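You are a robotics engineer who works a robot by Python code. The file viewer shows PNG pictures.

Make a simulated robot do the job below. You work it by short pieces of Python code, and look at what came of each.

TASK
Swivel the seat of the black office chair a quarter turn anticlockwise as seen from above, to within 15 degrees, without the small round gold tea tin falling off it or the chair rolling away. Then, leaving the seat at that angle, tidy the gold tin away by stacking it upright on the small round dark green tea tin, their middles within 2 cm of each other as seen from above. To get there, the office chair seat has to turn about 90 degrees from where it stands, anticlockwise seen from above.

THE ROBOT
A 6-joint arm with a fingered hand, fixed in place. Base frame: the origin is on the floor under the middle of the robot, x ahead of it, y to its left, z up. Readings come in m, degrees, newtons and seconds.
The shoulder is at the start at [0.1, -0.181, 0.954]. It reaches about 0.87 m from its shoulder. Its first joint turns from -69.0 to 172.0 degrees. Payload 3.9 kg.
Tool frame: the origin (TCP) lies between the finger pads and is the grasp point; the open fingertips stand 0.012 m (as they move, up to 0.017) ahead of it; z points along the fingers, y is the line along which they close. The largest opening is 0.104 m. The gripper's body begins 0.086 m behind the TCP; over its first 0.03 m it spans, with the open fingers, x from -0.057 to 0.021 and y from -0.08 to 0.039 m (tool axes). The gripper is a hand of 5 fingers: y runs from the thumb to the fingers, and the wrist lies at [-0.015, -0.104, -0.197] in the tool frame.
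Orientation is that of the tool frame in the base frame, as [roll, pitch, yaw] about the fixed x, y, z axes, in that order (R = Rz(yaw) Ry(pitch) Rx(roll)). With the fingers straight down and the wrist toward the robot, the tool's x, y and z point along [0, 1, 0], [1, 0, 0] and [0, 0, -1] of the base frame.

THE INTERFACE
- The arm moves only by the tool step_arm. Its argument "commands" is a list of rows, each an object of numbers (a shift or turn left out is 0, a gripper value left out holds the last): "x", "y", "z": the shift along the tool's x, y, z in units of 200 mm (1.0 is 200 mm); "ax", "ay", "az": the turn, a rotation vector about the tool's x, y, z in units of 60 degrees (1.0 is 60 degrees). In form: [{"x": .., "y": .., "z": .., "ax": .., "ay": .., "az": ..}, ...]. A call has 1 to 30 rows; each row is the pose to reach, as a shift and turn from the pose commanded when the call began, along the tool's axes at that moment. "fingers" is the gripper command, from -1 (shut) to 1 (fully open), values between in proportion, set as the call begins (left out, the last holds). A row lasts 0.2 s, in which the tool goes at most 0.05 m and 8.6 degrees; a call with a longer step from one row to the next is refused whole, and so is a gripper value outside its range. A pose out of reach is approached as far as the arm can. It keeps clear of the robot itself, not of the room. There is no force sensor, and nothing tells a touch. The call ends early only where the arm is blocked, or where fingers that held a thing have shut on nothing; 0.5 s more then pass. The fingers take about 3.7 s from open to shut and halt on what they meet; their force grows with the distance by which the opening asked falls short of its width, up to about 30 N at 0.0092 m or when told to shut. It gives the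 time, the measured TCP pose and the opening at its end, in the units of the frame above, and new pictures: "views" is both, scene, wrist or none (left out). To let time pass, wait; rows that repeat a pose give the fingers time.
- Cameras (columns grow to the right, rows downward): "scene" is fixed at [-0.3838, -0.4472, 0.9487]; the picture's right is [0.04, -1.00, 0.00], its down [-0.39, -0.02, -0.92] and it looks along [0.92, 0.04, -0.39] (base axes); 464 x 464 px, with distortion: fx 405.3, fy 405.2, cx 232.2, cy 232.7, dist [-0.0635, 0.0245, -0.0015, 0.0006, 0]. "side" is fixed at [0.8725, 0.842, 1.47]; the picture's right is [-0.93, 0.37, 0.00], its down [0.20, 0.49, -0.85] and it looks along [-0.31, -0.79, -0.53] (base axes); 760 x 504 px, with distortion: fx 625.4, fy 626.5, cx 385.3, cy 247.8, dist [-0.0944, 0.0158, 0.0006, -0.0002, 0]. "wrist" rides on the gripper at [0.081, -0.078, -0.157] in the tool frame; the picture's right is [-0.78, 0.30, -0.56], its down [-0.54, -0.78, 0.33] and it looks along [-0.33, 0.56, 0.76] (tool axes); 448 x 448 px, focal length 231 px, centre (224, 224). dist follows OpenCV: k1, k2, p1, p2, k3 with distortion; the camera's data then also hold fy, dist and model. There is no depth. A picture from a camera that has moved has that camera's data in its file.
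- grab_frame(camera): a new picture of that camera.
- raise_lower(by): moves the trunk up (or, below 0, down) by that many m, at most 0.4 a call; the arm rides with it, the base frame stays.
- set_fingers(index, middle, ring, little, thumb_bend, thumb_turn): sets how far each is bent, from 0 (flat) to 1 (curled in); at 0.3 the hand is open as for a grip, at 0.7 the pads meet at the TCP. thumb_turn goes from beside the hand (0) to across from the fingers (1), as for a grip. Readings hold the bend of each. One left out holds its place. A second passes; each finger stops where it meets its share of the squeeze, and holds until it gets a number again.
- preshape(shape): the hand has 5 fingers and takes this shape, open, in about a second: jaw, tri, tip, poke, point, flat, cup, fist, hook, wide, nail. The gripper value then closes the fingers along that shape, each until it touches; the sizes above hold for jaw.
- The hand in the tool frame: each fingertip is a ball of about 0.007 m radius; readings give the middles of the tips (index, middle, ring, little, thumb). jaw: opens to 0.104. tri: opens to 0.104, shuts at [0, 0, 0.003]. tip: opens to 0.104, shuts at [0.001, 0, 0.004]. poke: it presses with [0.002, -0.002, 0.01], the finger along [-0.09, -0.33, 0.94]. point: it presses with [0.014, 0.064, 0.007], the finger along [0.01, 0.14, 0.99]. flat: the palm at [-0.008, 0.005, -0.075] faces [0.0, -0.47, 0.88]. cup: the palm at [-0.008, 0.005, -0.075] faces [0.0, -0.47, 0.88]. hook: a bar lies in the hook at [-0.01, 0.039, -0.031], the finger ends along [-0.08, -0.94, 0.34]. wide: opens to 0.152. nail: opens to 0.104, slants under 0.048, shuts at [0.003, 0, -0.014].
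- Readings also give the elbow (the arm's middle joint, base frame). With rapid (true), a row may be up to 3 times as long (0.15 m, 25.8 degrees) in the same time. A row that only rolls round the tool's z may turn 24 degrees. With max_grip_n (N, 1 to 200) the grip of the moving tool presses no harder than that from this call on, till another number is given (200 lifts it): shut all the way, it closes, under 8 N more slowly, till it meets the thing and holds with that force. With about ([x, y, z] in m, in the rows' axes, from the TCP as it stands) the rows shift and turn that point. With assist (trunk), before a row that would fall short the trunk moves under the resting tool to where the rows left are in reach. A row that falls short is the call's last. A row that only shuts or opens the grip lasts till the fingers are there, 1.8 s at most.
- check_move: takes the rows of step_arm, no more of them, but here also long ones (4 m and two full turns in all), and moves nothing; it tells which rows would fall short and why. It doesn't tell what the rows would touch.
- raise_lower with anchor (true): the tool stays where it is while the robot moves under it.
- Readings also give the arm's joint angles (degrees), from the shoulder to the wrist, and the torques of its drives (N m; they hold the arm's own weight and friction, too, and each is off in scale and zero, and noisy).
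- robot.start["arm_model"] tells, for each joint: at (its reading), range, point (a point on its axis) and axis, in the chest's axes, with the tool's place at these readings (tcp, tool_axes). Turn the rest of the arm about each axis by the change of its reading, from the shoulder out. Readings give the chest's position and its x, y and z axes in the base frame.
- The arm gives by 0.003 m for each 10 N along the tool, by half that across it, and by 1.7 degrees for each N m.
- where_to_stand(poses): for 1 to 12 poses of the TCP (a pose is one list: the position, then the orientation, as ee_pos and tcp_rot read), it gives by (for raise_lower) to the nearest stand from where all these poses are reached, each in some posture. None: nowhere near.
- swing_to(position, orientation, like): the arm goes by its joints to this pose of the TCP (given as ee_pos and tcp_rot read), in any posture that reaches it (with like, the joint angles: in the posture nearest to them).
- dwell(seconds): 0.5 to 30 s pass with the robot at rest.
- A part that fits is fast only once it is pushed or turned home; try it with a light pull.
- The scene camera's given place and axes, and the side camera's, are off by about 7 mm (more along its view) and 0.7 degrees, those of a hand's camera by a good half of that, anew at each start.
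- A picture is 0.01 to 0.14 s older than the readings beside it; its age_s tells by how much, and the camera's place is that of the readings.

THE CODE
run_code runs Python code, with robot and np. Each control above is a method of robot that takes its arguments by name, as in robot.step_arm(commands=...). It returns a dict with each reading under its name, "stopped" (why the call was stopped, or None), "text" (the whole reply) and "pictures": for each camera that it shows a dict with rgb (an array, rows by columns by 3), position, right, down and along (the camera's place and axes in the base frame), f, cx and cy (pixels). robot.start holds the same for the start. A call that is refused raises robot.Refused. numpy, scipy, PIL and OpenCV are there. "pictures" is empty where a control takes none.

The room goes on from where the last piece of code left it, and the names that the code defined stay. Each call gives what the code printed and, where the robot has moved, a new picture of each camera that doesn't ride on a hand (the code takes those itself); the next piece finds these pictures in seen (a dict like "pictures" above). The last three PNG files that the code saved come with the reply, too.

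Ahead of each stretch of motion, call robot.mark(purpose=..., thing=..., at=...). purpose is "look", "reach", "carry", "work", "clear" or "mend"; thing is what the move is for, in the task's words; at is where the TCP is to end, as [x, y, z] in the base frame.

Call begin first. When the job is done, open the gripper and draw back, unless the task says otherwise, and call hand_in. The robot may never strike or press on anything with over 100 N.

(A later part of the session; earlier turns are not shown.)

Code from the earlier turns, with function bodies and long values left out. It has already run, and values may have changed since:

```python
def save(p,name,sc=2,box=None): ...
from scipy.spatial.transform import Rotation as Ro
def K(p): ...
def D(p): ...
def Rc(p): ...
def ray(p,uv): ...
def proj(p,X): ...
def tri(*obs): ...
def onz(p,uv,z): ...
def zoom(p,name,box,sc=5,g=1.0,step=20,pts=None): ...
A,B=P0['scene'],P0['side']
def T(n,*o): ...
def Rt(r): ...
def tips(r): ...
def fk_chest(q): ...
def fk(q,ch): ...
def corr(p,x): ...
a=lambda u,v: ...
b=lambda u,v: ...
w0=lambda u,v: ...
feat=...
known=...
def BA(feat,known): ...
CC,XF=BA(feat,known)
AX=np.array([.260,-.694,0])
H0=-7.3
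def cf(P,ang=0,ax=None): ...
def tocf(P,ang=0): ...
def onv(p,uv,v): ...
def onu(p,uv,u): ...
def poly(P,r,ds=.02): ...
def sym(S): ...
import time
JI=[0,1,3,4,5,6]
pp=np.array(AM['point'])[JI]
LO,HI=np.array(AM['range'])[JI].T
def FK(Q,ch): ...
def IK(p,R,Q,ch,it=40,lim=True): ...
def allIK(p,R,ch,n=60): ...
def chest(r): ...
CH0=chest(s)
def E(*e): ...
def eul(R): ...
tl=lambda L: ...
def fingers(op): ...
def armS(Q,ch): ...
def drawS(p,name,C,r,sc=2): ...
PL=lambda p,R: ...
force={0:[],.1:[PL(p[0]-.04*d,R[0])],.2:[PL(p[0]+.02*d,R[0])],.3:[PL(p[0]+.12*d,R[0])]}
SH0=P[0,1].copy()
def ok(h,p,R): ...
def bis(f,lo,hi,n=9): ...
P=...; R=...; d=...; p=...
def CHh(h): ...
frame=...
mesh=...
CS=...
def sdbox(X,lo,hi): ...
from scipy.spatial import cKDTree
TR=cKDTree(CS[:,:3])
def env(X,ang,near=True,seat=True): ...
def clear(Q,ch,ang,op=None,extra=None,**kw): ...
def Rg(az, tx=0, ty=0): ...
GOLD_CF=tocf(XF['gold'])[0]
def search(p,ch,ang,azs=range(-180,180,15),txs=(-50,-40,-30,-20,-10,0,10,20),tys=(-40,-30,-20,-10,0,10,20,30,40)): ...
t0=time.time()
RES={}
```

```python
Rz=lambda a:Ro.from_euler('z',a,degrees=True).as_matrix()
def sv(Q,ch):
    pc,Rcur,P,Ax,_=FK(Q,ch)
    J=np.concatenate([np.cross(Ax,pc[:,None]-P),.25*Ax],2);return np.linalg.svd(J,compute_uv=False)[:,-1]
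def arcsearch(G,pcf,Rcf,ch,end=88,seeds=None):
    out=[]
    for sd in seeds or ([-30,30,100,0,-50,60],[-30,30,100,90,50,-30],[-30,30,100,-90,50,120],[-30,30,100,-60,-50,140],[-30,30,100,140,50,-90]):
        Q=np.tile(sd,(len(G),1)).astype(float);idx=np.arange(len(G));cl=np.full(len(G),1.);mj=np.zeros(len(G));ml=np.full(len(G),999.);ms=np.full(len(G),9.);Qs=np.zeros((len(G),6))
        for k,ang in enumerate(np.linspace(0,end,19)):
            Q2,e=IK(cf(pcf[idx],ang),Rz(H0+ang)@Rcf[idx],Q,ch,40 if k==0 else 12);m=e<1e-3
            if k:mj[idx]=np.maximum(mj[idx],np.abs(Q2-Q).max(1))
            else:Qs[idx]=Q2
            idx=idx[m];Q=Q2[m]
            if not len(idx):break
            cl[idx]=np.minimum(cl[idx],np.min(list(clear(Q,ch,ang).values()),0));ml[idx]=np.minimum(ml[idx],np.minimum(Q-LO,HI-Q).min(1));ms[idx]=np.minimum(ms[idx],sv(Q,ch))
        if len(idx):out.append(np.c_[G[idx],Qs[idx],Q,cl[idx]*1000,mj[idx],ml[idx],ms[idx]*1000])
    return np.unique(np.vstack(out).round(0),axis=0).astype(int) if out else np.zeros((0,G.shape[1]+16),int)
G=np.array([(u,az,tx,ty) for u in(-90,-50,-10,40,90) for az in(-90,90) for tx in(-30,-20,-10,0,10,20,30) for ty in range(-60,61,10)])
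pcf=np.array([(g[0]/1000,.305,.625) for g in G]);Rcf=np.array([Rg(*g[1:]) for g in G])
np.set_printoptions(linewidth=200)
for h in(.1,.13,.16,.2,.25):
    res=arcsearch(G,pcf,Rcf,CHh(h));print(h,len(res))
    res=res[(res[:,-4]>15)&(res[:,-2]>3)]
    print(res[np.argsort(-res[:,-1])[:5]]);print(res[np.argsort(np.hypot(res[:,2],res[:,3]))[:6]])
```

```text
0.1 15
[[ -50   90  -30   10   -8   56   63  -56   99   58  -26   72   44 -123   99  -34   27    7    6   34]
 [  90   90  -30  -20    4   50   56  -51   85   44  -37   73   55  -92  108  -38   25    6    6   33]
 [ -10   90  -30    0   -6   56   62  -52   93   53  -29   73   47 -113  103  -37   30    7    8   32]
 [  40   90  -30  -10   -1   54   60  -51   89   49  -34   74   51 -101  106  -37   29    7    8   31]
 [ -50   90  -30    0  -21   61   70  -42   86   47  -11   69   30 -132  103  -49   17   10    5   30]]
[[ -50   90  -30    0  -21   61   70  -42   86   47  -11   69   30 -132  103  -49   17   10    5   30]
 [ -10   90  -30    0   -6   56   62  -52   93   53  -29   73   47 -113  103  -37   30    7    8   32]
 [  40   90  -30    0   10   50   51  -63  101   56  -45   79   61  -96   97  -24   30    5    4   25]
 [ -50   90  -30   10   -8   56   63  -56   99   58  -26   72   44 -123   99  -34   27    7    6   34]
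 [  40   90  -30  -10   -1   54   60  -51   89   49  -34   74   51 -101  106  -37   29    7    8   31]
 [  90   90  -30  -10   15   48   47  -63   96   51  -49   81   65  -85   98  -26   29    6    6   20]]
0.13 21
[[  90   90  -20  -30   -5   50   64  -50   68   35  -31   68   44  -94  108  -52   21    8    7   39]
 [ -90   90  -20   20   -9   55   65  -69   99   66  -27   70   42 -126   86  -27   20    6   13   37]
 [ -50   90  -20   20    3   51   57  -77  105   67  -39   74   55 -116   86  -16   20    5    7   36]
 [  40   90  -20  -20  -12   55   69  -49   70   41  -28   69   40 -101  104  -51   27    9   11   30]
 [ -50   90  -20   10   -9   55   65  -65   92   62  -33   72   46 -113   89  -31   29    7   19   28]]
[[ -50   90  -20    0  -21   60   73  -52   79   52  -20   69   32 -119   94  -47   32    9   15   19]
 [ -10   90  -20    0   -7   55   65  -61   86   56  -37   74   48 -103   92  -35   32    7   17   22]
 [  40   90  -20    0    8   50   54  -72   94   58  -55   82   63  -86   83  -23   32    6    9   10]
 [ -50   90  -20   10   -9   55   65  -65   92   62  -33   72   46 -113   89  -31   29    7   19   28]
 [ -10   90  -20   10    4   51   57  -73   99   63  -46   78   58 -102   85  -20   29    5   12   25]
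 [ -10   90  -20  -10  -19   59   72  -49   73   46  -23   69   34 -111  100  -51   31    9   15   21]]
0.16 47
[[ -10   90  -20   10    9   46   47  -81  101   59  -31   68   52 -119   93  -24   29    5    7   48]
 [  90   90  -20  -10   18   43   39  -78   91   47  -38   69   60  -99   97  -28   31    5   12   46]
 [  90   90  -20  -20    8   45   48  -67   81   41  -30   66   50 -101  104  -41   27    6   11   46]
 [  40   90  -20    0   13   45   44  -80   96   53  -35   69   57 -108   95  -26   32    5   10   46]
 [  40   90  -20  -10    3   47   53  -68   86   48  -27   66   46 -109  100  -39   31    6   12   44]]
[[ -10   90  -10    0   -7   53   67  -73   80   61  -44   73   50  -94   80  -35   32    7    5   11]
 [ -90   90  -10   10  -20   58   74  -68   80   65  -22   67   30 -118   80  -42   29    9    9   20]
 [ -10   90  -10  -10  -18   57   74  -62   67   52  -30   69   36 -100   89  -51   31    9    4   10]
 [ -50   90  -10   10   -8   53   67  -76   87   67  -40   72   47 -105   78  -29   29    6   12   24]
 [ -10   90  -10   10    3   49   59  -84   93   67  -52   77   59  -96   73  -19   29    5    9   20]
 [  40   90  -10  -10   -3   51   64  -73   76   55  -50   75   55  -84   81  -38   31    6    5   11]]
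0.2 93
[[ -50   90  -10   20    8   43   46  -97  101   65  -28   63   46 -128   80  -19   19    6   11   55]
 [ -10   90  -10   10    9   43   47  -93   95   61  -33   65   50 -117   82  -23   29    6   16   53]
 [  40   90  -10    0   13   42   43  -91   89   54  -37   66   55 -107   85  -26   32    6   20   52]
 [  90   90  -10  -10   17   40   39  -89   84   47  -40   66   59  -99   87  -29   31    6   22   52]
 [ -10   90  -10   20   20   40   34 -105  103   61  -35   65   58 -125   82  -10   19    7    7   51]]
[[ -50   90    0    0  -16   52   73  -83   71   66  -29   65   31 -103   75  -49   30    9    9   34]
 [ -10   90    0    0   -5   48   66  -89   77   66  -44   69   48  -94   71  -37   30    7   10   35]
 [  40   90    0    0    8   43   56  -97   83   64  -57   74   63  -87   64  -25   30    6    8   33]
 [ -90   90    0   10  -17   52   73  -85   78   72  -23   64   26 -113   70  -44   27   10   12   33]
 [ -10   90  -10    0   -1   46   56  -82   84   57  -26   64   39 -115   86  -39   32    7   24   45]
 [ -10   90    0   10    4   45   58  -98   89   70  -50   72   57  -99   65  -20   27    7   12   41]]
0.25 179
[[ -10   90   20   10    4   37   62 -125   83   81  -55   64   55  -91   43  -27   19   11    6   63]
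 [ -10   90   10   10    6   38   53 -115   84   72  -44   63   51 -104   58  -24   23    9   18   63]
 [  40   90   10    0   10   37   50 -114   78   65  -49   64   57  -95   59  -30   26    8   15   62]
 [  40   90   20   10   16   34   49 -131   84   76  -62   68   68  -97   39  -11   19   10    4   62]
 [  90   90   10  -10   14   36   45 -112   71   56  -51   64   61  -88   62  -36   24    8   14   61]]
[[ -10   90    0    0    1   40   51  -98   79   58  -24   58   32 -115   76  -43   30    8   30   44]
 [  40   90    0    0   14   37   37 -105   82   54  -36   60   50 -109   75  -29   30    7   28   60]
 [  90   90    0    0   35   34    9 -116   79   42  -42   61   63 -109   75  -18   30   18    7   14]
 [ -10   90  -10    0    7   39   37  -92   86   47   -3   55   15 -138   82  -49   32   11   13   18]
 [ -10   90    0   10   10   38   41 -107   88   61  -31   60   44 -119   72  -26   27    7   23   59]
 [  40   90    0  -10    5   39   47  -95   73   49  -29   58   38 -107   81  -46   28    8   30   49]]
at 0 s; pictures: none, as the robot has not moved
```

```python
# other armrest grasps: top/bottom pinch, from any azimuth
def Rtb(az,up,tx):
    z=np.array([np.cos(np.radians(az)),np.sin(np.radians(az)),0]);y=np.array([0,0,up*1.]);return np.c_[np.cross(y,z),y,z]@Ro.from_euler('X',tx,degrees=True).as_matrix()
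G2=np.array([(u,az,up,tx) for u in(-100,-50,0) for az in range(-180,180,15) for up in(1,-1) for tx in(-30,-15,0,15,30)])
p2=np.array([(g[0]/1000,.305,.628) for g in G2]);R2=np.array([Rtb(*g[1:]) for g in G2])
for h in(.1,.15,.2,.25):
    res=arcsearch(G2,p2,R2,CHh(h));res=res[(res[:,-4]>10)&(res[:,-2]>3)];print('tb',h,len(res));print(res[np.argsort(-res[:,-1])[:4]])
for h in(.15,.2,.25,.3):
    m=G[:,1]==-90
    res=arcsearch(G[m],pcf[m],Rcf[m],CHh(h));res=res[(res[:,-4]>10)&(res[:,-2]>3)];print('thumb out',h,len(res));print(res[np.argsort(-res[:,-1])[:5]]);print(res[np.argsort(np.hypot(res[:,2],res[:,3]))[:3]])
for h in(.08,.11):
    ch=CHh(h);g=cf(GOLD_CF,88)[0];g[2]=.492
    r1=search(g,ch,88,txs=(-30,-20,-10,0,10),tys=(-20,-10,0,10,20));r1=np.c_[r1,sv(r1[:,3:9],ch)*1000].astype(int)
    r1=r1[r1[:,9]>28];print('pick',h);print(r1[np.argsort(-r1[:,-1])[:14]])
    r2=search((.599,-.248,.53),ch,88,txs=(-30,-20,-10,0,10),tys=(-20,-10,0,10,20));r2=np.c_[r2,sv(r2[:,3:9],ch)*1000].astype(int)
    print('place');print(r2[np.argsort(-r2[:,-2])[:8]])
```

```text
tb 0.1 5
[[   0   90   -1    0  -14   69   82  129  -74   66  -21   64   61   65  -98  -20   26    8   17   33]
 [ -50  105   -1    0  -14   68   84  122  -84   59  -22   63   60   54  -92  -30   23    7   21   30]
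 [   0  105   -1    0    2   59   76  111  -95   64  -39   72   79   67  -87  -14   23    6   18   26]
 [-100  120   -1    0  -16   68   88  115  -90   52  -26   63   60   46  -81  -38   14    7   19   21]]
tb 0.15 7
[[   0  105   -1    0   12   47   60   95 -102   58  -16   53   61   41  -97  -27   23    6    5   45]
 [   0   90   -1  -15  -15   62   89  104  -68   80  -31   66   64   74  -81  -18   29    7   18   26]
 [ -50  105   -1  -15  -17   63   91  103  -75   69  -28   64   60   63  -77  -31   25    8   16   24]
 [   0  105   -1  -15   -2   54   82   92  -87   70  -45   72   78   72  -71  -15   25    6   16   22]]
tb 0.2 11
[[   0  120   -1  -15   17   37   56   65 -103   47  -33   55   75   44  -78  -27   17    6   10   50]
 [ -50  120   -1  -15    3   43   71   75  -98   52  -23   54   59   42  -75  -39   17    7   16   48]
 [   0  105   -1  -15    7   43   66   79  -92   62  -23   54   62   50  -83  -27   25    7   20   47]
 [   0   90   -1  -30  -13   50   92   74  -72   92  -38   66   65   80  -64  -19   26    8   10   28]]
tb 0.25 4
[[  0 120  -1 -30  10  33  62  51 -90  50 -35  54  69  52 -62 -34  14   7  23  60]
 [  0 105  -1 -30   2  36  69  59 -84  66 -27  53  59  57 -67 -31  23   8  30  49]
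 [-50 120  -1 -30  -3  37  75  58 -88  55 -23  52  50  53 -62 -49  14  10  27  42]
 [  0  90  -1 -30  -5  39  77  65 -76  83 -16  52  44  60 -71 -30  26  11  31  31]]
thumb out 0.15 0
[]
[]
thumb out 0.2 0
[]
[]
thumb out 0.25 3
[[ -10  -90    0  -40   21    7   44  -30 -103   82  -61   49   58 -102  -31  145   11   16    4   50]
 [ -50  -90    0  -40   12    7   57  -29 -107   81  -56   51   48 -116  -30  160   11   19    4   45]
 [ -10  -90  -20  -30   15   11   63  135  109  -97  -55   39   63   64   44  -23   12   19    4   38]]
[[ -10  -90  -20  -30   15   11   63  135  109  -97  -55   39   63   64   44  -23   12   19    4   38]
 [ -50  -90    0  -40   12    7   57  -29 -107   81  -56   51   48 -116  -30  160   11   19    4   45]
 [ -10  -90    0  -40   21    7   44  -30 -103   82  -61   49   58 -102  -31  145   11   16    4   50]]
thumb out 0.3 43
[[ 90 -90  30 -10  24  17  42   8 -75  81 -55  49  84  37 -25  12  20  12  11  51]
 [ 40 -90  30 -20  20  17  47   8 -84  76 -52  47  77  26 -23  13  16  10  14  49]
 [ 90 -90  30  10   7  19  65  12 -66  97 -48  56  71  98 -32 -30  18  16  13  41]
 [ 40 -90  30 -10  11  19  61  12 -81  84 -51  52  75  56 -23  -6  20  15  13  40]
 [ 90 -90  30   0  15  19  56  12 -72  89 -54  54  80  68 -25  -7  21  15  12  40]]
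[[ 40 -90 -10   0   5  15  71 148  83 -79 -33  36  19  -1  59  42  32  32   7  10]
 [ 90 -90 -10   0  16  14  58 146  79 -79 -50  35  53  15  40  30  32  31   6  23]
 [ 90 -90 -10 -10  25  13  43 145  82 -83 -56  36  69  43  29  -1  30  30   6  28]]
pick 0.08
[[ -75  -20   20  -26   60   81  152   39  -34   33   81]
 [ -60  -30   10  -25   55   81  133   40  -38   30   71]
 [ -60  -20   10  -28   63   81  151   33  -43   33   69]
 [-105   10   20  -24   56   80   17  -41  136   34   68]
 [ -90    0   20  -26   53   77   -4  -33  137   39   63]
 [ -75  -10   10  -24   51   75  -18  -33  128   31   61]
 [ -45  -20    0  -29   64   81  146   29  -52   33   61]
 [ -75    0   10  -26   56   77    5  -30  114   39   54]
 [ -30  -20  -10  -30   64   81  137   26  -57   35   54]
 [ -45    0  -10  -23   56   77    7  -30   75   34   53]
 [ -60  -10    0  -25   52   74  -18  -29  113   39   52]
 [ -60  -30   20  -26   52   77  113   35  -16   31   52]
 [ -60    0    0  -24   57   77   10  -30   92   35   52]
 [ -60  -20   20  -29   60   79  129   27  -20   39   52]]
place
[[-135   10    0   72   -5    7  -20  -86  144  118    0]
 [ -75   10  -20   71   -6    4  -34  -77   85  114    0]
 [-150   10   10   69   -6   10  -22  -88  165  106    6]
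 [-105   10  -10   69   -5   11  -25  -85  112  106    8]
 [-135    0   20   69  -10    2  -41  -83  166  104    1]
 [-150   10   10   66    4   26  161   96  -29   97   20]
 [ -75   10  -20   63    4   32  151   89 -114   92   28]
 [-105   10  -10   65    6   30  158   94  -83   90   26]]
pick 0.11
[[-75 -20  10 -17  54  74 161  41 -58  29  86]
 [-60 -20   0 -18  55  74 160  36 -70  36  77]
 [-75 -20  20 -20  53  74 148  33 -40  40  69]
 [-60 -20  10 -21  56  73 148  27 -51  43  59]
 [-60   0   0 -16  49  69  10 -30  79  29  58]
 [-90  10  20 -18  50  69  20 -29 111  37  55]
 [-45 -20   0 -22  57  73 144  22 -60  44  49]
 [-30 -20 -10 -23  56  73 134  19 -64  35  41]
 [-60 -20  20 -22  53  70 123  21 -23  46  39]
 [  0  10 -20 -16  54  71  48 -22 -14  30  39]
 [-45   0   0 -18  51  68  20 -19  60  36  38]
 [-30   0 -10 -17  50  68  18 -18  44  36  37]
 [-75  10  20 -18  52  67  35 -20  86  37  37]
 [-60   0  10 -19  50  66  14 -17  84  39  35]]
place
[[ -60   10  -20   64    3   21  148   75 -121   99    8]
 [-105  -10   10   61   -3   21  130   83  -58   85    2]
 [-105   10    0   56    5   35  157   86  -76   79   36]
 [-105   10    0   59   -5   19  -30  -78  118   74   25]
 [ -75   10  -10   55    5   38  155   82 -109   72   42]
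 [  75   10    0   61    8   26   33  -74  -90   71   16]
 [-135   10   20   59   -8   16  -37  -79  162   70   21]
 [ -75   10  -10   58   -5   21  -33  -73   86   68   29]]
at 0 s; pictures: none, as the robot has not moved
```

```python
def st(r):
    print({k:r[k] for k in ('stopped','t','ee_pos','tcp_rot','opening','joint angles','joint torques','elbow','trunk travel left (down, up)','chest position') if k in r},'tilt',np.degrees(np.arcsin(r['chest axes'][2][0])).round(1))
def Qof(r): return np.array(r['joint angles'])[JI]
gp=cf((.0,.305,.625))[0]
robot.mark(purpose='reach',thing='black office chair',at=[float(x) for x in gp])
rA=robot.raise_lower(by=.1);st(rA)
rB=robot.raise_lower(by=.12);st(rB);print(rB['text'])
cur=rB
```

```text
{'stopped': None, 't': 1.9, 'ee_pos': [0.554, -0.2281, 0.9385], 'tcp_rot': [171.8, -0.4, 90.2], 'opening': 0.1036, 'joint angles': [-13.5, 147.1, 0.0, 127.2, 28.9, -22.4, 121.8], 'joint torques': [12.95, 5.45, 1.29, -2.37, -0.07, -0.55, -0.11], 'elbow': [0.2025, -0.3606, 1.3133], 'trunk travel left (down, up)': [-0.187, 0.27], 'chest position': [0.0235, -0.0034, 1.0788]} tilt 11.1
{'stopped': None, 't': 3.9, 'ee_pos': [0.5354, -0.2312, 1.1237], 'tcp_rot': [164.8, -0.3, 90.2], 'opening': 0.1036, 'joint angles': [-15.2, 147.4, 0.0, 126.2, 27.5, -22.2, 123.0], 'joint torques': [12.1, 6.71, 1.09, -3.19, 0.03, -0.47, -0.12], 'elbow': [0.1437, -0.3598, 1.4543], 'trunk travel left (down, up)': [-0.307, 0.15], 'chest position': [-0.0122, -0.0024, 1.203]} tilt 3.6
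t: 3.9
ee_pos: [0.5354, -0.2312, 1.1237]
tcp_rot: [164.8, -0.3, 90.2]
opening: 0.1036
shape: jaw
bend: [0.3, 0.3, 0.3, 0.3, 0.3, 0.97]
fingertips: [[0.0053, 0.0573, 0.0027], [-0.0115, 0.0592, 0.0042], [-0.0281, 0.0587, -0.0006], [-0.043, 0.0563, -0.0191], [0.0002, -0.059, 0.0017]]
joint angles: [-15.2, 147.4, 0.0, 126.2, 27.5, -22.2, 123.0]
joint torques: [12.1, 6.71, 1.09, -3.19, 0.03, -0.47, -0.12]
elbow: [0.1437, -0.3598, 1.4543]
trunk travel left (down, up): [-0.307, 0.15]
chest position: [-0.0122, -0.0024, 1.203]
chest axes: [[0.998, 0.0002, -0.0625], [0.0, 1.0, 0.003], [0.0625, -0.003, 0.998]]
the hand was carried 0.018 m aside
at 4 s; pictures: scene, side
```

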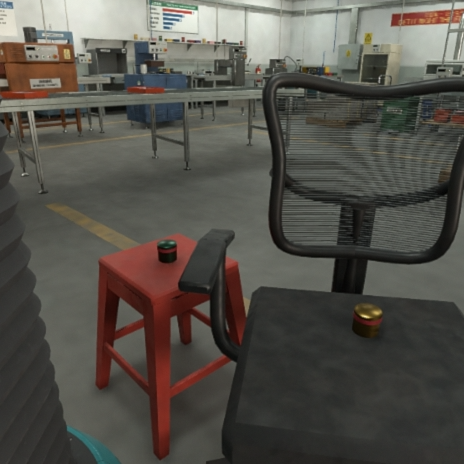

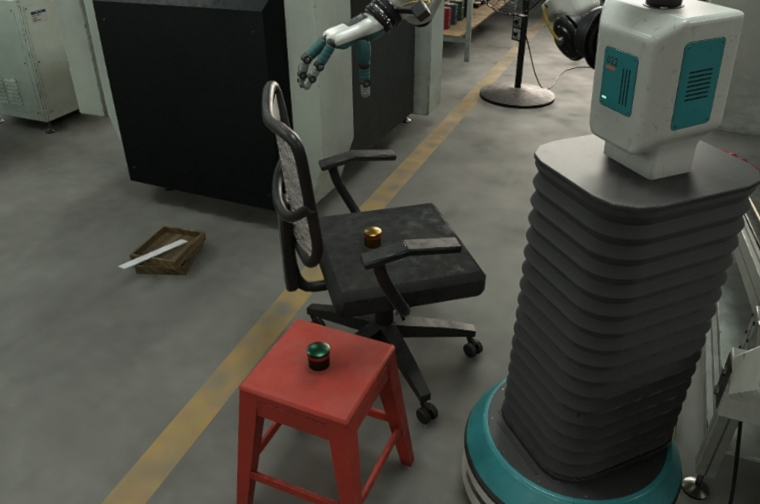

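```python
P1=dict(seen)
HD=[(0,.0666,.9659,20.48),(.1,.0235,1.0788,11.1),(.22,-.0122,1.203,3.58)]
def CHh(h):
    H=np.array(HD);v=[np.polyval(np.polyfit(H[:,0],H[:,i],min(3,len(H)-1)),h) for i in(1,2,3)]
    return np.array([v[0],-.0026,v[1]]),Ro.from_euler('y',v[2]-20.48,degrees=True).as_matrix()@CH0[1]
ch=chest(cur)
W1=robot.grab_frame(camera='wrist')['pictures']['wrist']
arm_out=sym(np.c_[np.array([(-.122,.33,.632),(-.122,.281,.632),(.018,.33,.645),(.018,.281,.645),(.13,.33,.619),(.13,.281,.619),(.17,.22,.466),(-.222,.22,.466)]),np.zeros(8)])[:,:3]
B3=corr(P1['side'],CC[1])
zoom(B3,'a.png',(290,135,500,330),6,.55,10,cf(arm_out))
zoom(B3,'b.png',(280,0,450,120),5,.7,10,tips(cur))
zoom(corr(W1,CC[2]),'c.png',(0,0,448,448),2.5,.6,20,np.vstack([cf(arm_out),XF['green'],cf(frame)]))
G=np.array([(u,90,tx,ty) for u in(-80,-60,-40,-20,0,20,40,60) for tx in(-20,-15,-10,-5,0,5,10) for ty in range(-15,21,5)])
pcf=np.array([(g[0]/1000,.305,.625) for g in G]);Rcf=np.array([Rg(*g[1:]) for g in G])
res=arcsearch(G,pcf,Rcf,ch,90);res=res[(res[:,-4]>15)&(res[:,-2]>3)]
print(res[np.argsort(-res[:,-1])[:8]]);print(res[np.argsort(np.hypot(res[:,2],res[:,3]))[:30]])
```

```text
[[  20   90   10   15   16   37   45 -119   89   72  -50   65   62 -109   53  -10   18    8   15   69]
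 [   0   90   10   15   11   38   51 -116   88   73  -48   64   56 -108   53  -16   18    8   16   68]
 [   0   90    5   15   13   38   45 -113   90   68  -42   62   54 -114   61  -16   20    7   22   67]
 [  20   90    5   10   13   38   46 -111   86   66  -44   63   56 -108   61  -20   25    8   20   66]
 [  20   90   10   10   11   38   51 -115   85   71  -50   65   58 -102   53  -20   23    8   14   66]
 [  40   90   10   10   16   37   46 -118   85   69  -53   66   63 -103   52  -15   23    8   13   66]
 [ -20   90   10   15    6   39   56 -113   87   75  -44   63   50 -107   53  -22   18    9   17   65]
 [   0   90   10   10    6   39   56 -112   84   72  -47   64   52 -101   54  -26   23    9   15   64]]
[[ -20   90    0    0   -4   43   58  -93   76   59  -20   58   25 -115   72  -51   30   10   23   35]
 [   0   90    0    0    1   42   54  -96   78   58  -28   59   35 -111   73  -44   30    8   28   48]
 [  20   90    0    0    6   40   50  -98   80   57  -33   60   43 -108   72  -38   30    8   27   55]
 [  40   90    0    0   11   39   45 -101   81   56  -37   61   50 -107   71  -33   30    7   26   60]
 [  60   90    0    0   16   38   39 -105   82   54  -41   62   56 -106   71  -28   30    7   25   61]
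 [ -20   90    0   -5   -8   44   62  -88   71   56   -7   57    9 -121   73  -64   29   16    7   12]
 [ -20   90    0    5    0   42   54  -97   81   61  -26   59   34 -115   70  -41   30    9   28   47]
 [ -40   90    0    5   -5   43   58  -94   79   62  -17   58   22 -119   69  -49   30   10   20   32]
 [   0   90   -5    0    3   41   48  -92   81   53  -20   58   30 -120   78  -45   31    8   28   42]
 [  20   90   -5    0    8   40   43  -95   83   52  -26   59   39 -117   78  -39   31    7   26   52]
 [  20   90    0   -5    1   41   54  -94   75   55  -29   59   37 -107   75  -47   29    8   28   48]
 [   0   90    5    0   -1   42   60 -100   75   64  -35   61   39 -102   66  -44   28    9   21   51]
 [   0   90    0   -5   -4   43   58  -91   73   55  -21   58   27 -112   75  -53   29    9   25   37]
 [   0   90    0    5    5   40   50 -100   83   60  -32   60   42 -112   70  -35   30    8   28   55]
 [ -20   90   -5    0   -2   42   52  -89   80   54   -9   57   17 -127   76  -53   31   11   15   24]
 [ -40   90    5    0  -11   45   67  -95   71   65  -17   58   16 -111   68  -60   28   13   14   24]
 [  20   90    5    0    4   41   55 -103   77   63  -40   62   47 -100   65  -38   28    8   20   57]
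 [  60   90    0    5   22   37   32 -110   85   55  -42   62   60 -110   69  -20   30    8   24   51]
 [  60   90   -5    0   20   37   30 -102   85   48  -34   60   52 -113   78  -29   31    8   23   48]
 [  40   90    5    0    9   39   51 -105   79   61  -44   63   53  -99   64  -33   28    8   19   61]
 [  40   90    0   -5    6   40   49  -97   76   54  -34   60   44 -105   74  -41   29    8   27   55]
 [  40   90   -5    0   14   38   37  -98   84   50  -30   59   46 -115   78  -33   31    7   25   58]
 [  60   90    5    0   14   38   45 -108   80   60  -47   64   59  -99   63  -28   28    7   18   63]
 [  60   90    0   -5   12   39   44 -100   78   52  -38   61   51 -103   73  -36   29    7   26   60]
 [  40   90    0    5   16   38   39 -106   85   57  -40   62   55 -110   70  -24   30    7   26   61]
 [  20   90    0    5   10   39   45 -103   84   59  -36   61   49 -111   70  -29   30    7   27   61]
 [ -20   90    5    0   -6   43   63  -97   73   64  -28   59   30 -105   68  -51   28   10   21   42]
 [   0   90   -5   -5   -1   42   52  -87   77   50  -12   57   20 -123   79  -55   31   10   18   27]
 [  20   90   -5    5   13   39   37 -100   87   53  -29   59   45 -119   77  -30   31    7   23   58]
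 [  20   90   -5   -5    4   41   47  -90   78   50  -21   58   32 -117   81  -47   31    8   29   43]]
at 4 s; pictures: a.png, b.png, c.png
```

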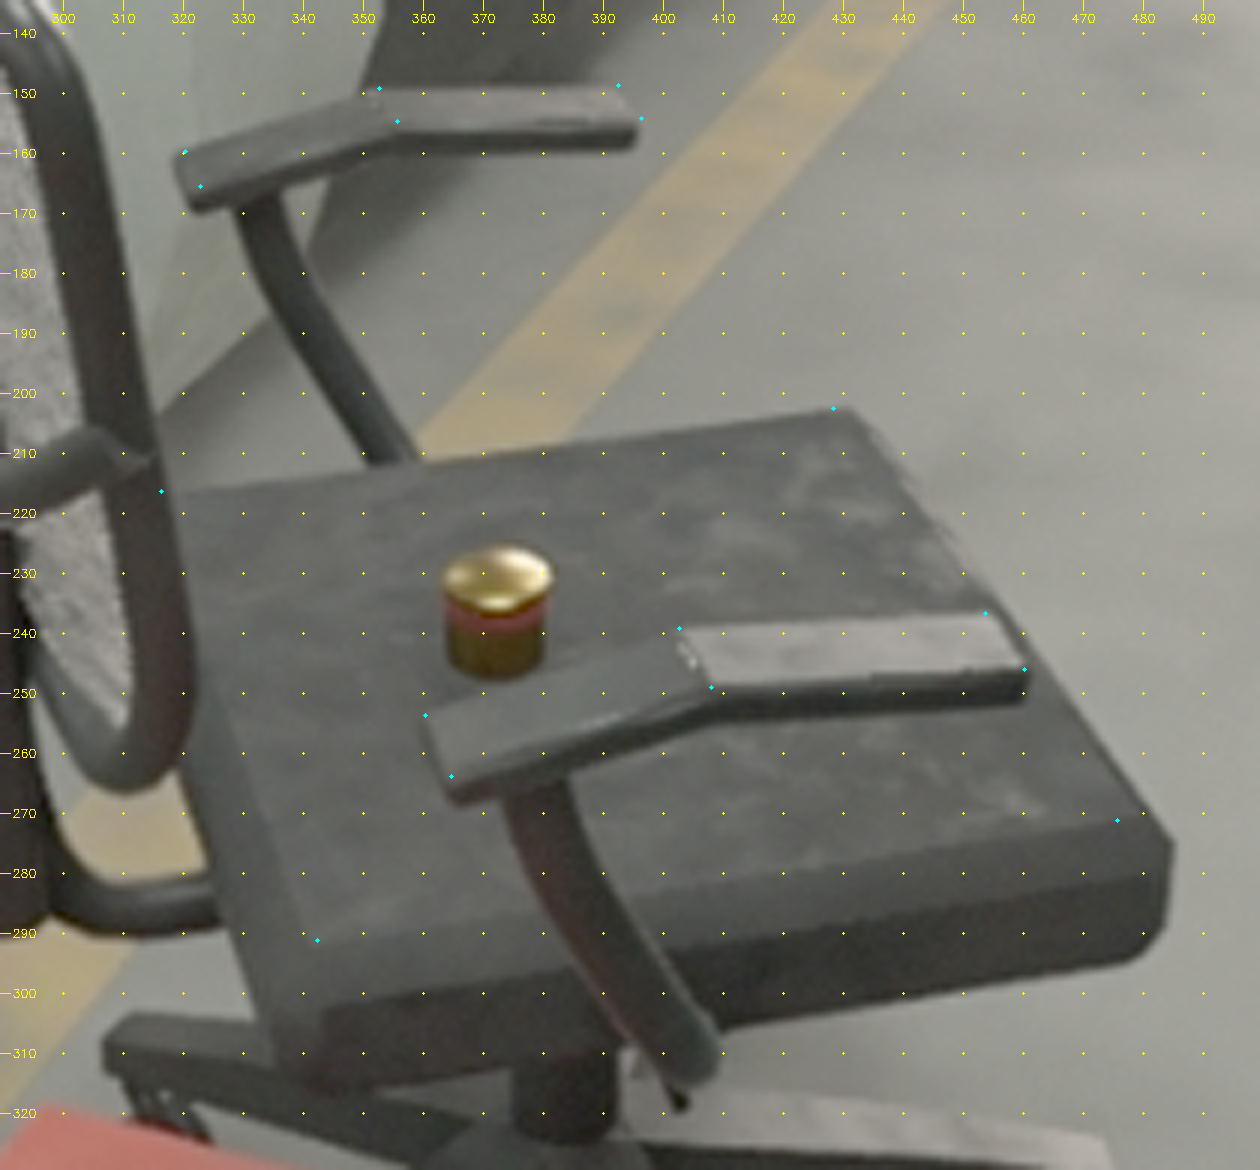

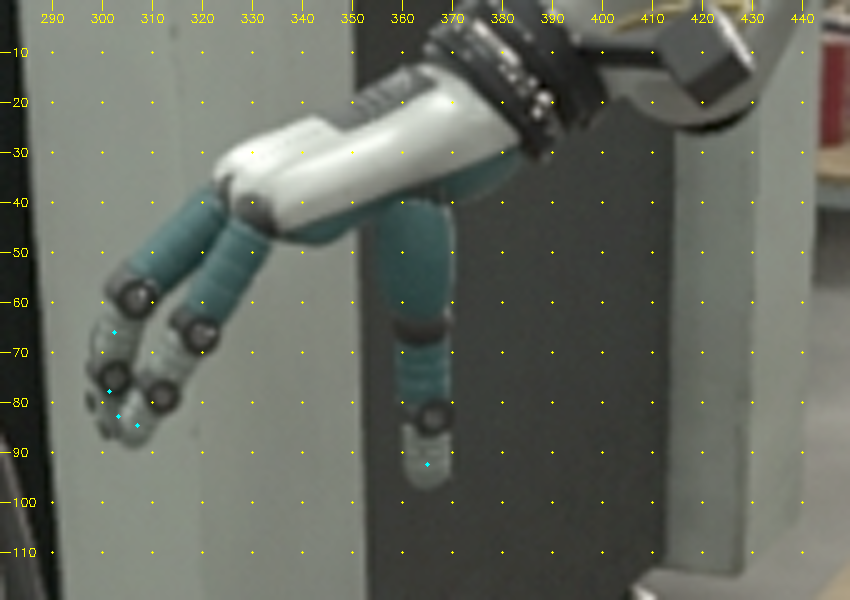

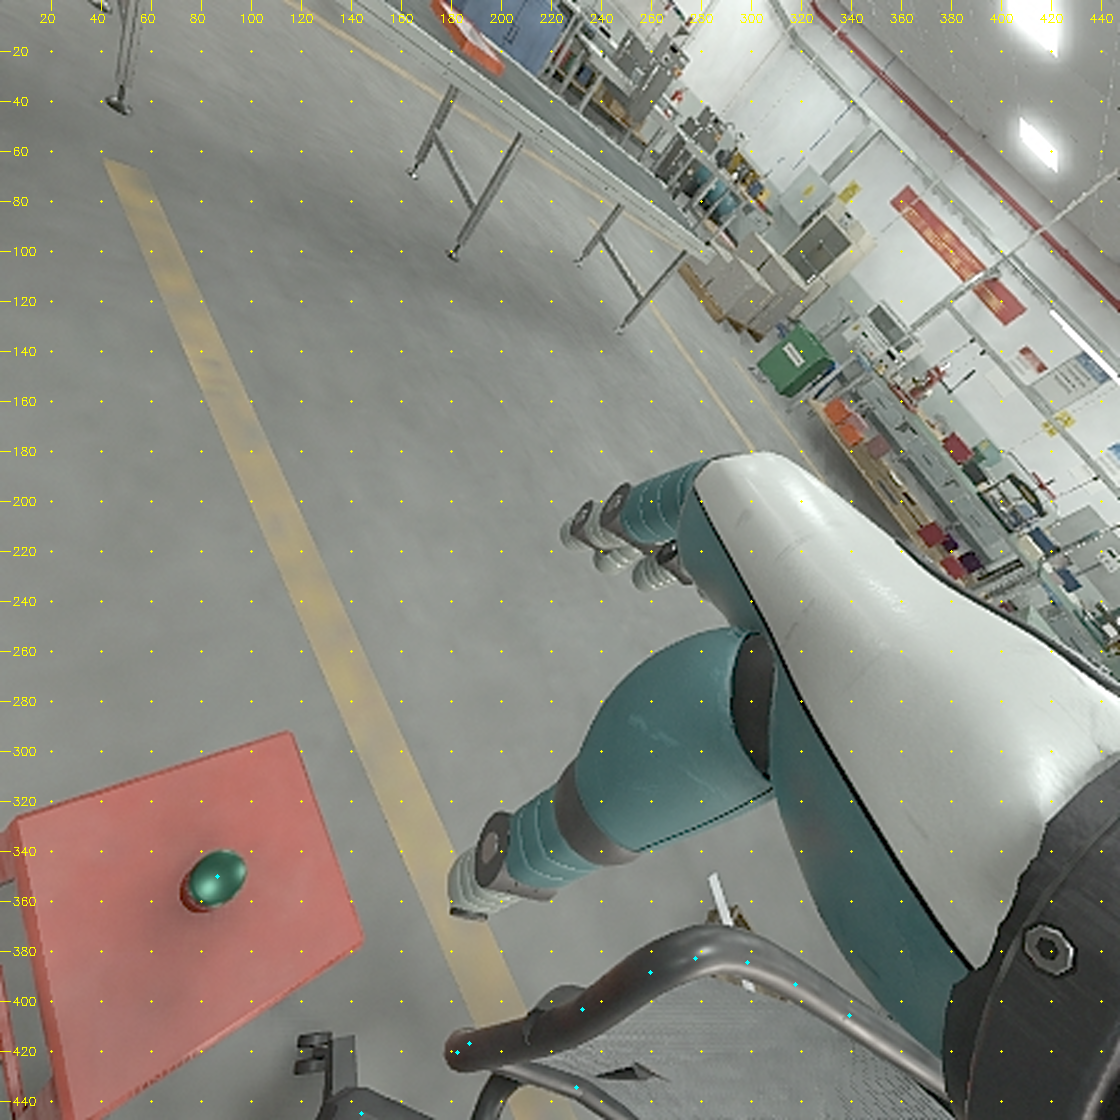

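```python
GP=np.array([.022,.3055,.636]);GR=Rg(90,0,6)
def gpose(ang,dz=0): return cf(GP+[0,0,dz],ang)[0],Rz(H0+ang)@GR
def swinginfo(qa,qb,ch,ang,op=.104,extra=None,show=True):
    Q=np.linspace(qa,qb,31);pc,Rcur,P,_,_=FK(Q,ch)
    d=pc[-1]-pc[0];t=np.clip((pc-pc[0])@d/(d@d),0,1);dev=np.linalg.norm(pc-pc[0]-t[:,None]*d,axis=1)
    o=clear(Q,ch,ang,op,extra)
    print('dev',dev.max().round(3),'sink',(min(pc[0,2],pc[-1,2])-pc[:,2].min()).round(3),{k:float(v.min().round(3)) for k,v in o.items()})
    if show:print(np.c_[pc,P[:,2]][::3])
for dz in(.06,.1):
    p,R=gpose(0,dz);q,e=IK(p,R,[10,39,45,-103,84,59],ch);print(p,q,e,allIK(p,R,ch))
    swinginfo(Qof(cur),q[0],ch,0)
print(robot.where_to_stand(poses=[PL(*gpose(0,.06))])['by'],[robot.where_to_stand(poses=[PL(*gpose(a_))])['by'] for a_ in range(0,91,10)])
```

```text
[ 0.3206 -0.3938  0.696 ] [[  5.1209  45.9797  60.5134 -96.6118  88.2875  71.15  ]] [0.] [array([  1.8501,  45.8191,  86.5746,  83.2876, -88.7555, -84.9537]), array([  5.121 ,  45.9797,  60.5132, -96.6118,  88.2875,  71.1499])]
dev 0.157 sink 0.0 {'back': 0.084, 'near': 0.048, 'far': 0.438, 'seat': 0.215, 'stool': 0.246, 'col': 0.22}
[[ 0.5326 -0.2271  1.1266  0.1413 -0.3595  1.4556]
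 [ 0.546  -0.2368  1.1586  0.1219 -0.4058  1.4253]
 [ 0.5479 -0.2632  1.1759  0.103  -0.445   1.3866]
 [ 0.5421 -0.3016  1.1727  0.0856 -0.476   1.3409]
 [ 0.5309 -0.3462  1.1466  0.0707 -0.4978  1.2896]
 [ 0.5149 -0.3908  1.0982  0.0591 -0.5097  1.2346]
 [ 0.4929 -0.4287  1.0303  0.0514 -0.5114  1.1777]
 [ 0.4631 -0.4527  0.9478  0.0478 -0.5027  1.121 ]
 [ 0.4242 -0.4568  0.8583  0.0483 -0.4839  1.0665]
 [ 0.3761 -0.4371  0.7709  0.0528 -0.4557  1.0162]
 [ 0.3206 -0.3938  0.696   0.0607 -0.4189  0.9718]]
[ 0.3206 -0.3938  0.736 ] [[  2.6044  50.5961  67.698  -91.7625  89.0148  76.6162]] [0.] [array([ -0.8788,  52.4991,  93.4846,  89.7782, -86.9992, -79.7216]), array([  2.6046,  50.5962,  67.697 , -91.7624,  89.0146,  76.6155])]
dev 0.119 sink 0.0 {'back': 0.114, 'near': 0.083, 'far': 0.455, 'seat': 0.255, 'stool': 0.283, 'col': 0.22}
[[ 0.5326 -0.2271  1.1266  0.1413 -0.3595  1.4556]
 [ 0.542  -0.2316  1.1533  0.1235 -0.4038  1.4266]
 [ 0.541  -0.2511  1.1674  0.1057 -0.4418  1.39  ]
 [ 0.5329 -0.2818  1.1638  0.0891 -0.4723  1.347 ]
 [ 0.5199 -0.319   1.1402  0.0743 -0.4946  1.2987]
 [ 0.5029 -0.3578  1.0973  0.0621 -0.5079  1.2468]
 [ 0.481  -0.3927  1.0375  0.0529 -0.512   1.1928]
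 [ 0.4526 -0.4181  0.965   0.0472 -0.5066  1.1384]
 [ 0.4164 -0.4288  0.8855  0.0451 -0.4919  1.0854]
 [ 0.3719 -0.4211  0.8065  0.0464 -0.4684  1.0355]
 [ 0.3206 -0.3938  0.736   0.0509 -0.4367  0.9903]]
-0.1 [-0.1, -0.1, -0.1, 0.0, 0.0, 0.0, 0.0, 0.0, 0.0, 0.0]
at 4 s; pictures: scene, side
```

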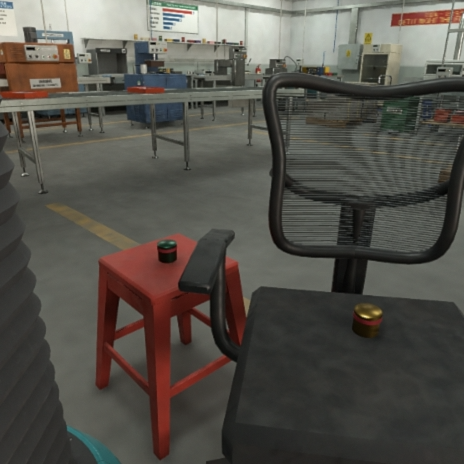

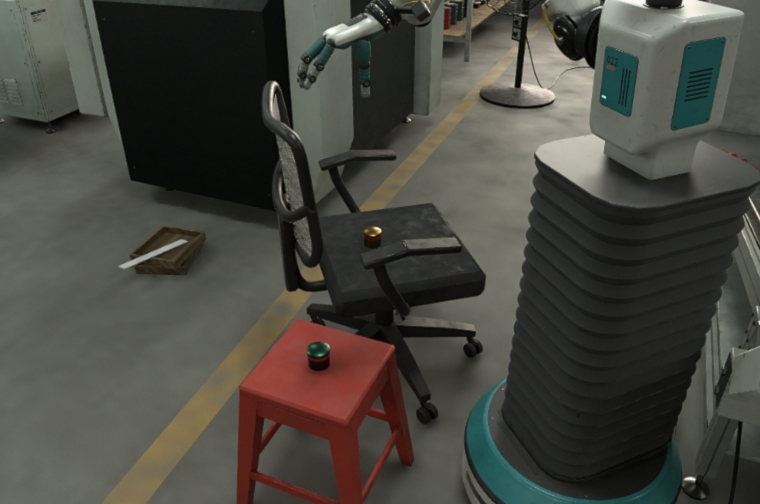

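```python
fl=lambda v:[float(x) for x in v]
def q7(q): return fl(np.r_[q[:2],0,q[2:]])
p,R=gpose(0,.075);q,e=IK(p,R,[10,39,45,-103,84,59],ch)
robot.mark(purpose='reach',thing='black office chair',at=fl(gpose(0)[0]))
cur=robot.swing_to(position=fl(p),orientation=fl(eul(R)),like=q7(q[0]));st(cur);print(p,eul(R),q)
W2r=robot.grab_frame(camera='wrist')['pictures']['wrist'];r2_=cur
zoom(corr(W2r,CC[2]),'c.png',(0,0,448,448),2.5,.6,20,np.vstack([cf(arm_out),XF['green'],gpose(0)[0]]))
```

```text
{'stopped': None, 't': 8.9, 'ee_pos': [0.3213, -0.3947, 0.7106], 'tcp_rot': [-179.8, -5.9, 172.5], 'opening': 0.1037, 'joint angles': [3.1, 48.1, 0.0, 65.0, -94.5, 88.0, 74.4], 'joint torques': [7.39, 13.37, 0.74, 5.73, 1.43, 0.31, -0.06], 'elbow': [0.0551, -0.4278, 0.9783], 'trunk travel left (down, up)': [-0.307, 0.15], 'chest position': [-0.0133, -0.0045, 1.2034]} tilt 3.5
[ 0.3206 -0.3938  0.711 ] [180.   -6.  172.7] [[  4.1051  47.6598  63.3675 -94.8379  88.6389  73.285 ]]
at 9 s; pictures: scene, side, c.png
```

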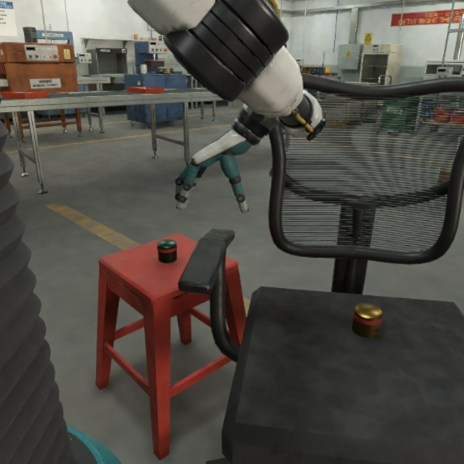

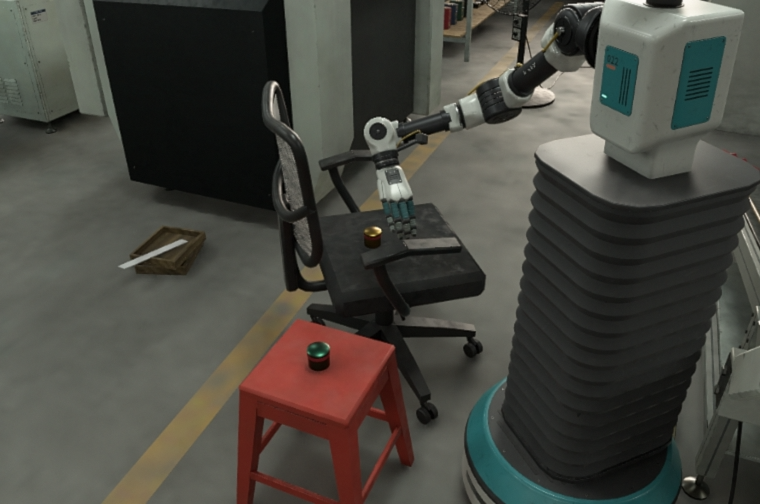

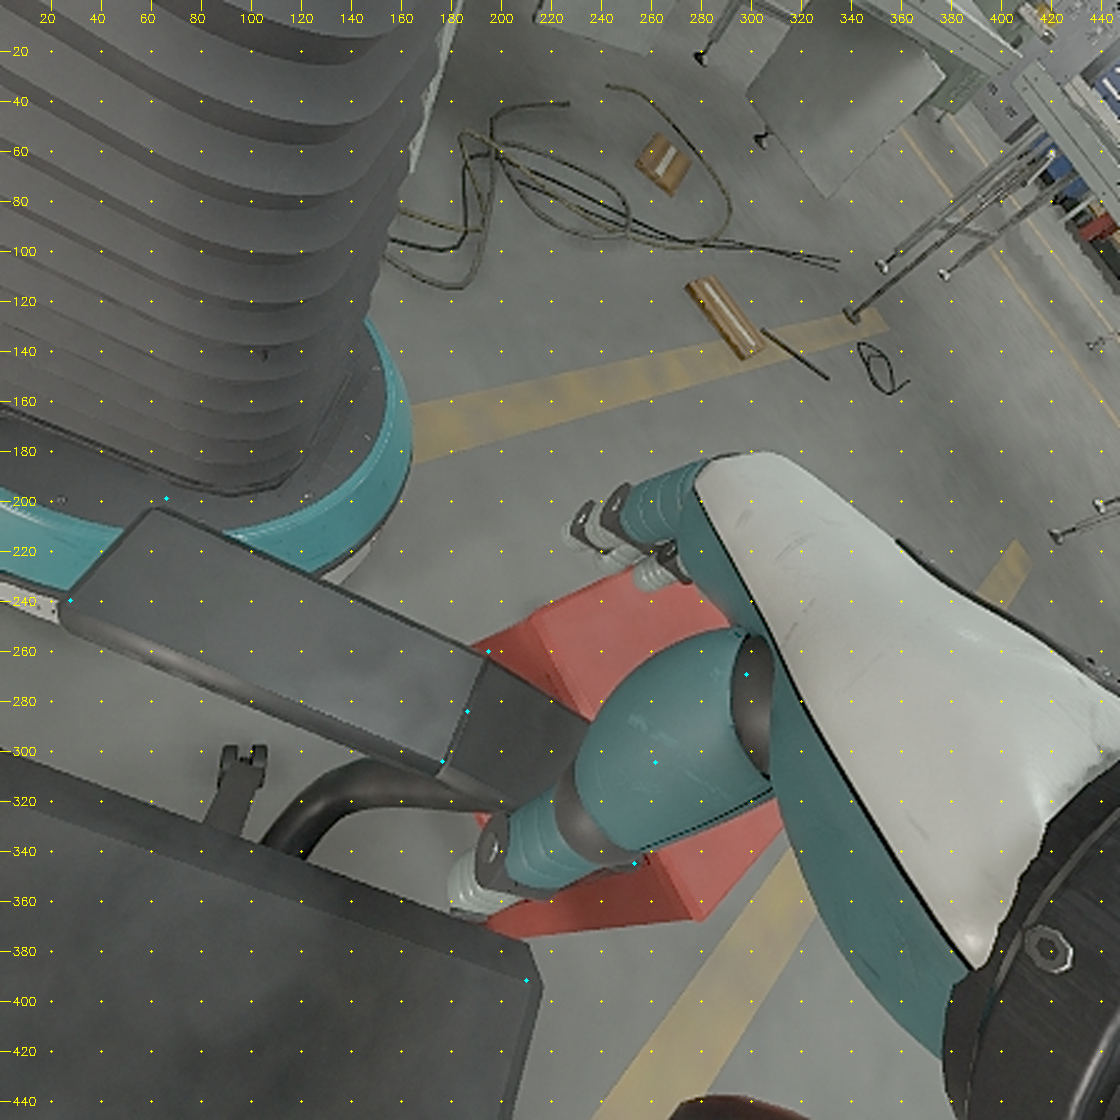

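```python
P2=dict(seen)
w1=lambda u,v:(2,W1,np.array([u,v]));w2=lambda u,v:(2,W2r,np.array([u,v]))
feat['green'].append(w1(86.3,350.7));feat['c3'].append(w1(115.5,292));feat['c4'].append(w1(145,377));feat['c2'].append(w1(6,327))
feat['afo'].append(w2(62,202));feat['afi'].append(w2(25,241));feat['c1'].append(w2(210,245));feat['c4'].append(w2(281,368))
feat['ko']=[w2(195,262),b(407.5,249)];feat['ki']=[w2(176,305),b(402.5,239.3)]
t1=tips(rB);known+=[(t1[4],b(365,93.3)),(t1[0],b(306.5,85.3))]
CC,XF=BA(feat,known)
for k in('afo','afi','abo','abi','ko','ki','gold'):print(k,tocf(XF[k]))
def rows(p0,R0,poses):
    out=[]
    for p,R in poses:
        d=R0.T@(np.array(p)-p0)/.2;w=np.degrees(Ro.from_matrix(R0.T@R).as_rotvec())/60
        out.append(dict(zip(('x','y','z','ax','ay','az'),fl(np.r_[d,w]))))
    return out
CMD=gpose(0,.075)
ps=[gpose(0,z) for z in(.05,.025,0)]+[gpose(a_) for a_ in range(5,91,5)]
print(robot.check_move(commands=rows(*CMD,ps))['text'])
A2,B2=corr(A,CC[0]),corr(B,CC[1])
zoom(corr(P2['scene'],CC[0]),'a.png',(160,130,280,300),6,.6,10,np.vstack([tips(cur),cf(arm_out)]))
```

```text
[[-0.0019 -0.0079  0.0065  0.0098 -0.0007 -0.0013]
 [-0.002  -0.0044 -0.003   0.0018 -0.0017 -0.0059]
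 [-0.0035 -0.0004 -0.003   0.0027 -0.0002  0.0053]] 15.673035139296996
green [ 0.5991 -0.2479  0.5046] [array([-0. ,  0.2]), array([ 0.6, -0. ]), array([ 0.1, -0.3]), array([ 0.3, -0. ])]
gold [ 0.2899 -0.7009  0.5113] [array([ 0.1, -0.2]), array([0.2, 0.4])]
c1 [ 0.4062 -0.2507  0.4522] [array([ 0.1, -0.3]), array([1. , 0.7]), array([-0.2,  0.3]), array([1.7, 2.1])]
c2 [ 0.6    -0.0565  0.4545] [array([-0.2, -1.1]), array([-0.4,  0.4]), array([0.1, 0.5]), array([-0.1,  0.1])]
c3 [ 0.7918 -0.2456  0.4543] [array([-0.3,  0.8]), array([-0.1, -0.3]), array([ 0.3, -0.5]), array([-0.2,  0.3])]
c4 [ 0.6029 -0.4401  0.4555] [array([ 0.7, -0.2]), array([ 0. , -0.4]), array([ 0.1, -1.8]), array([-1.1, -0.5])]
sbl [ 0.457  -0.4981  0.4644] [array([ 0.1, -0. ]), array([-0.6, -0.4]), array([-0.5,  0.1])]
afo [ 0.1791 -0.3545  0.6298] [array([0.2, 0.1]), array([0.1, 0. ]), array([ 0.1, -0.1])]
afi [ 0.1732 -0.4009  0.6306] [array([-0.2,  0.2]), array([-1.1, -0.2]), array([-0.1, -0.1])]
abo [ 0.4302 -0.3857  0.6181] [array([-0.2,  0.3]), array([-0.2, -0.3])]
abi [ 0.4253 -0.4325  0.6201] [array([ 0.2, -0.3]), array([0.2, 0.3])]
ko [ 0.3208 -0.3704  0.6446] [array([0., 0.]), array([0., 0.])]
ki [ 0.3137 -0.4183  0.6446] [array([0., 0.]), array([0.1, 0. ])]
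[array([ 0. , -0.2]), array([ 0. , -0.1]), array([0. , 0.3]), array([-0.2,  0.3]), array([-0.1,  0. ]), array([0.2, 0.1]), array([-0.2, -0. ]), array([0.2, 0.5]), array([ 0.5, -0.5]), array([ 0.5, -0.7]), array([-0.3, -0.3]), array([0.2, 0.1])]
afo [[-0.1234  0.3264  0.6298]]
afi [[-0.1233  0.2797  0.6306]]
abo [[0.1296 0.3274 0.6181]]
abi [[0.1307 0.2804 0.6201]]
ko [[0.0192 0.3287 0.6446]]
ki [[0.0182 0.2803 0.6446]]
gold [[ 0.0305 -0.0031  0.5113]]
every row is in reach
fingertips at the last pose, as now bent (base frame): [[-0.099, -0.632, 0.634], [-0.097, -0.615, 0.631], [-0.095, -0.598, 0.633], [-0.091, -0.582, 0.65], [0.018, -0.641, 0.634]]
at 9 s; pictures: scene, side, a.png
```

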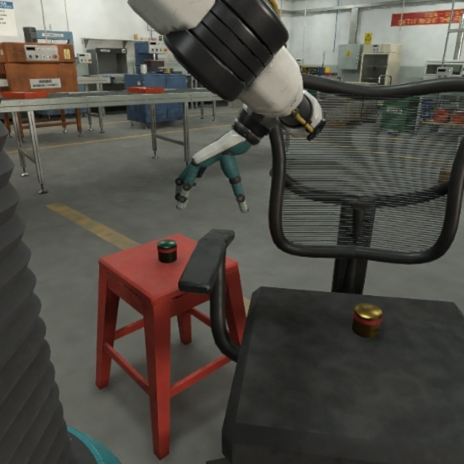

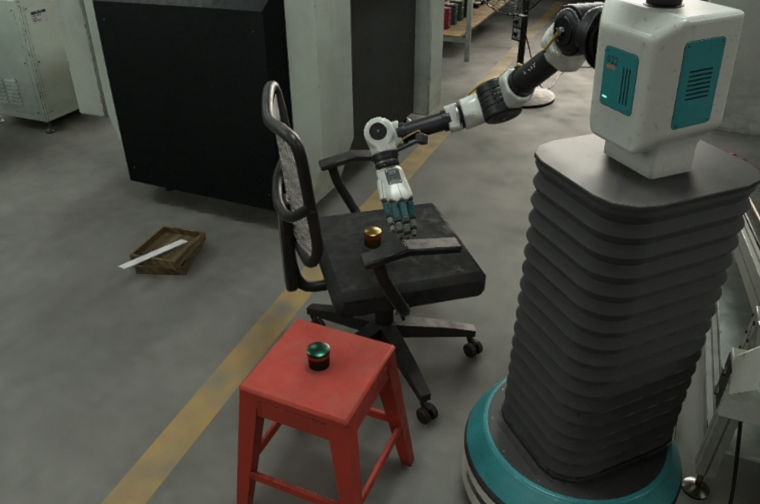

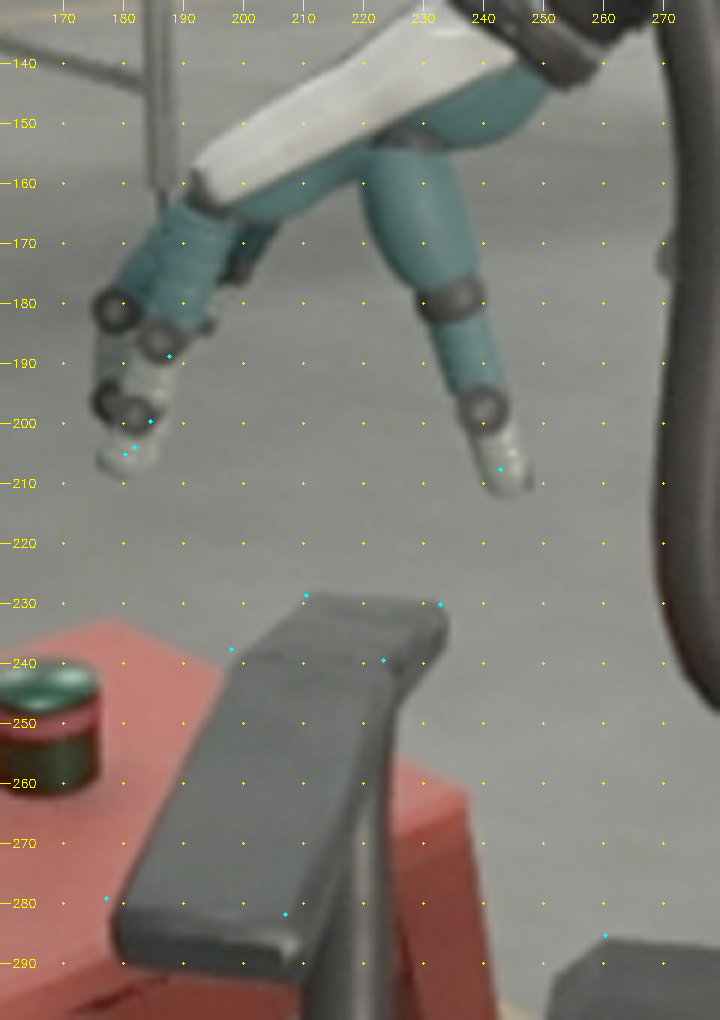

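```python
AX=np.array([.2585,-.696,0]);GP=np.array([.022,.3065,.637])
print(tocf((XF['ko']+XF['ki'])/2))
def go(poses,**kw):
    global CMD,cur
    cur=robot.step_arm(commands=rows(*CMD,poses),**kw);CMD=(np.array(poses[-1][0]),poses[-1][1]);st(cur)
    print('err',np.array(cur['ee_pos'])-CMD[0],np.degrees(Ro.from_matrix(Rt(cur)@CMD[1].T).as_rotvec()).round(2),'|',cur['text'].split('chest axes')[-1].split('\n')[1:])
    return cur
go([gpose(0,z) for z in(.062,.042,.022,.008,0)],fingers=.55)
if not cur['stopped'] and np.linalg.norm(np.array(cur['ee_pos'])-CMD[0])<.005:
    go([gpose(0)],fingers=-1,views='wrist');print(cur['bend'],cur['fingertips'])
    zoom(corr(cur['pictures']['wrist'],CC[2]),'c.png',(0,0,448,448),2,.6,20)
```

```text
[[0.0199 0.3067 0.6446]]
{'stopped': None, 't': 10.4, 'ee_pos': [0.3203, -0.3932, 0.6375], 'tcp_rot': [-179.9, -6.1, 172.5], 'opening': 0.0806, 'joint angles': [9.0, 40.3, 0.0, 49.0, -102.5, 85.6, 62.9], 'joint torques': [8.52, 12.08, 0.99, 5.97, 1.18, 0.33, -0.08], 'elbow': [0.0762, -0.3932, 0.9524], 'trunk travel left (down, up)': [-0.307, 0.15], 'chest position': [-0.0131, -0.0043, 1.2034]} tilt 3.5
err [0.001  0.0016 0.0005] [-0.09  0.11 -0.19] | []
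{'stopped': None, 't': 12.5, 'ee_pos': [0.3201, -0.3934, 0.6378], 'tcp_rot': [-180.0, -6.1, 172.7], 'opening': 0.0432, 'joint angles': [8.9, 40.3, 0.0, 49.1, -102.5, 85.7, 62.8], 'joint torques': [8.07, 12.15, 0.97, 5.48, 1.32, 0.55, 0.1], 'elbow': [0.0807, -0.395, 0.9551], 'trunk travel left (down, up)': [-0.307, 0.15], 'chest position': [-0.0129, -0.0044, 1.2034]} tilt 3.5
err [0.0008 0.0014 0.0008] [ 0.01  0.1  -0.  ] | []
[0.51, 0.51, 0.51, 0.57, 0.55, 1.0] [[0.0059, 0.0308, 0.0041], [-0.011, 0.0315, 0.0039], [-0.0275, 0.0314, 0.0003], [-0.0426, 0.0265, -0.0118], [0.0007, -0.0319, 0.0029]]
at 13 s; pictures: scene, side, c.png
```

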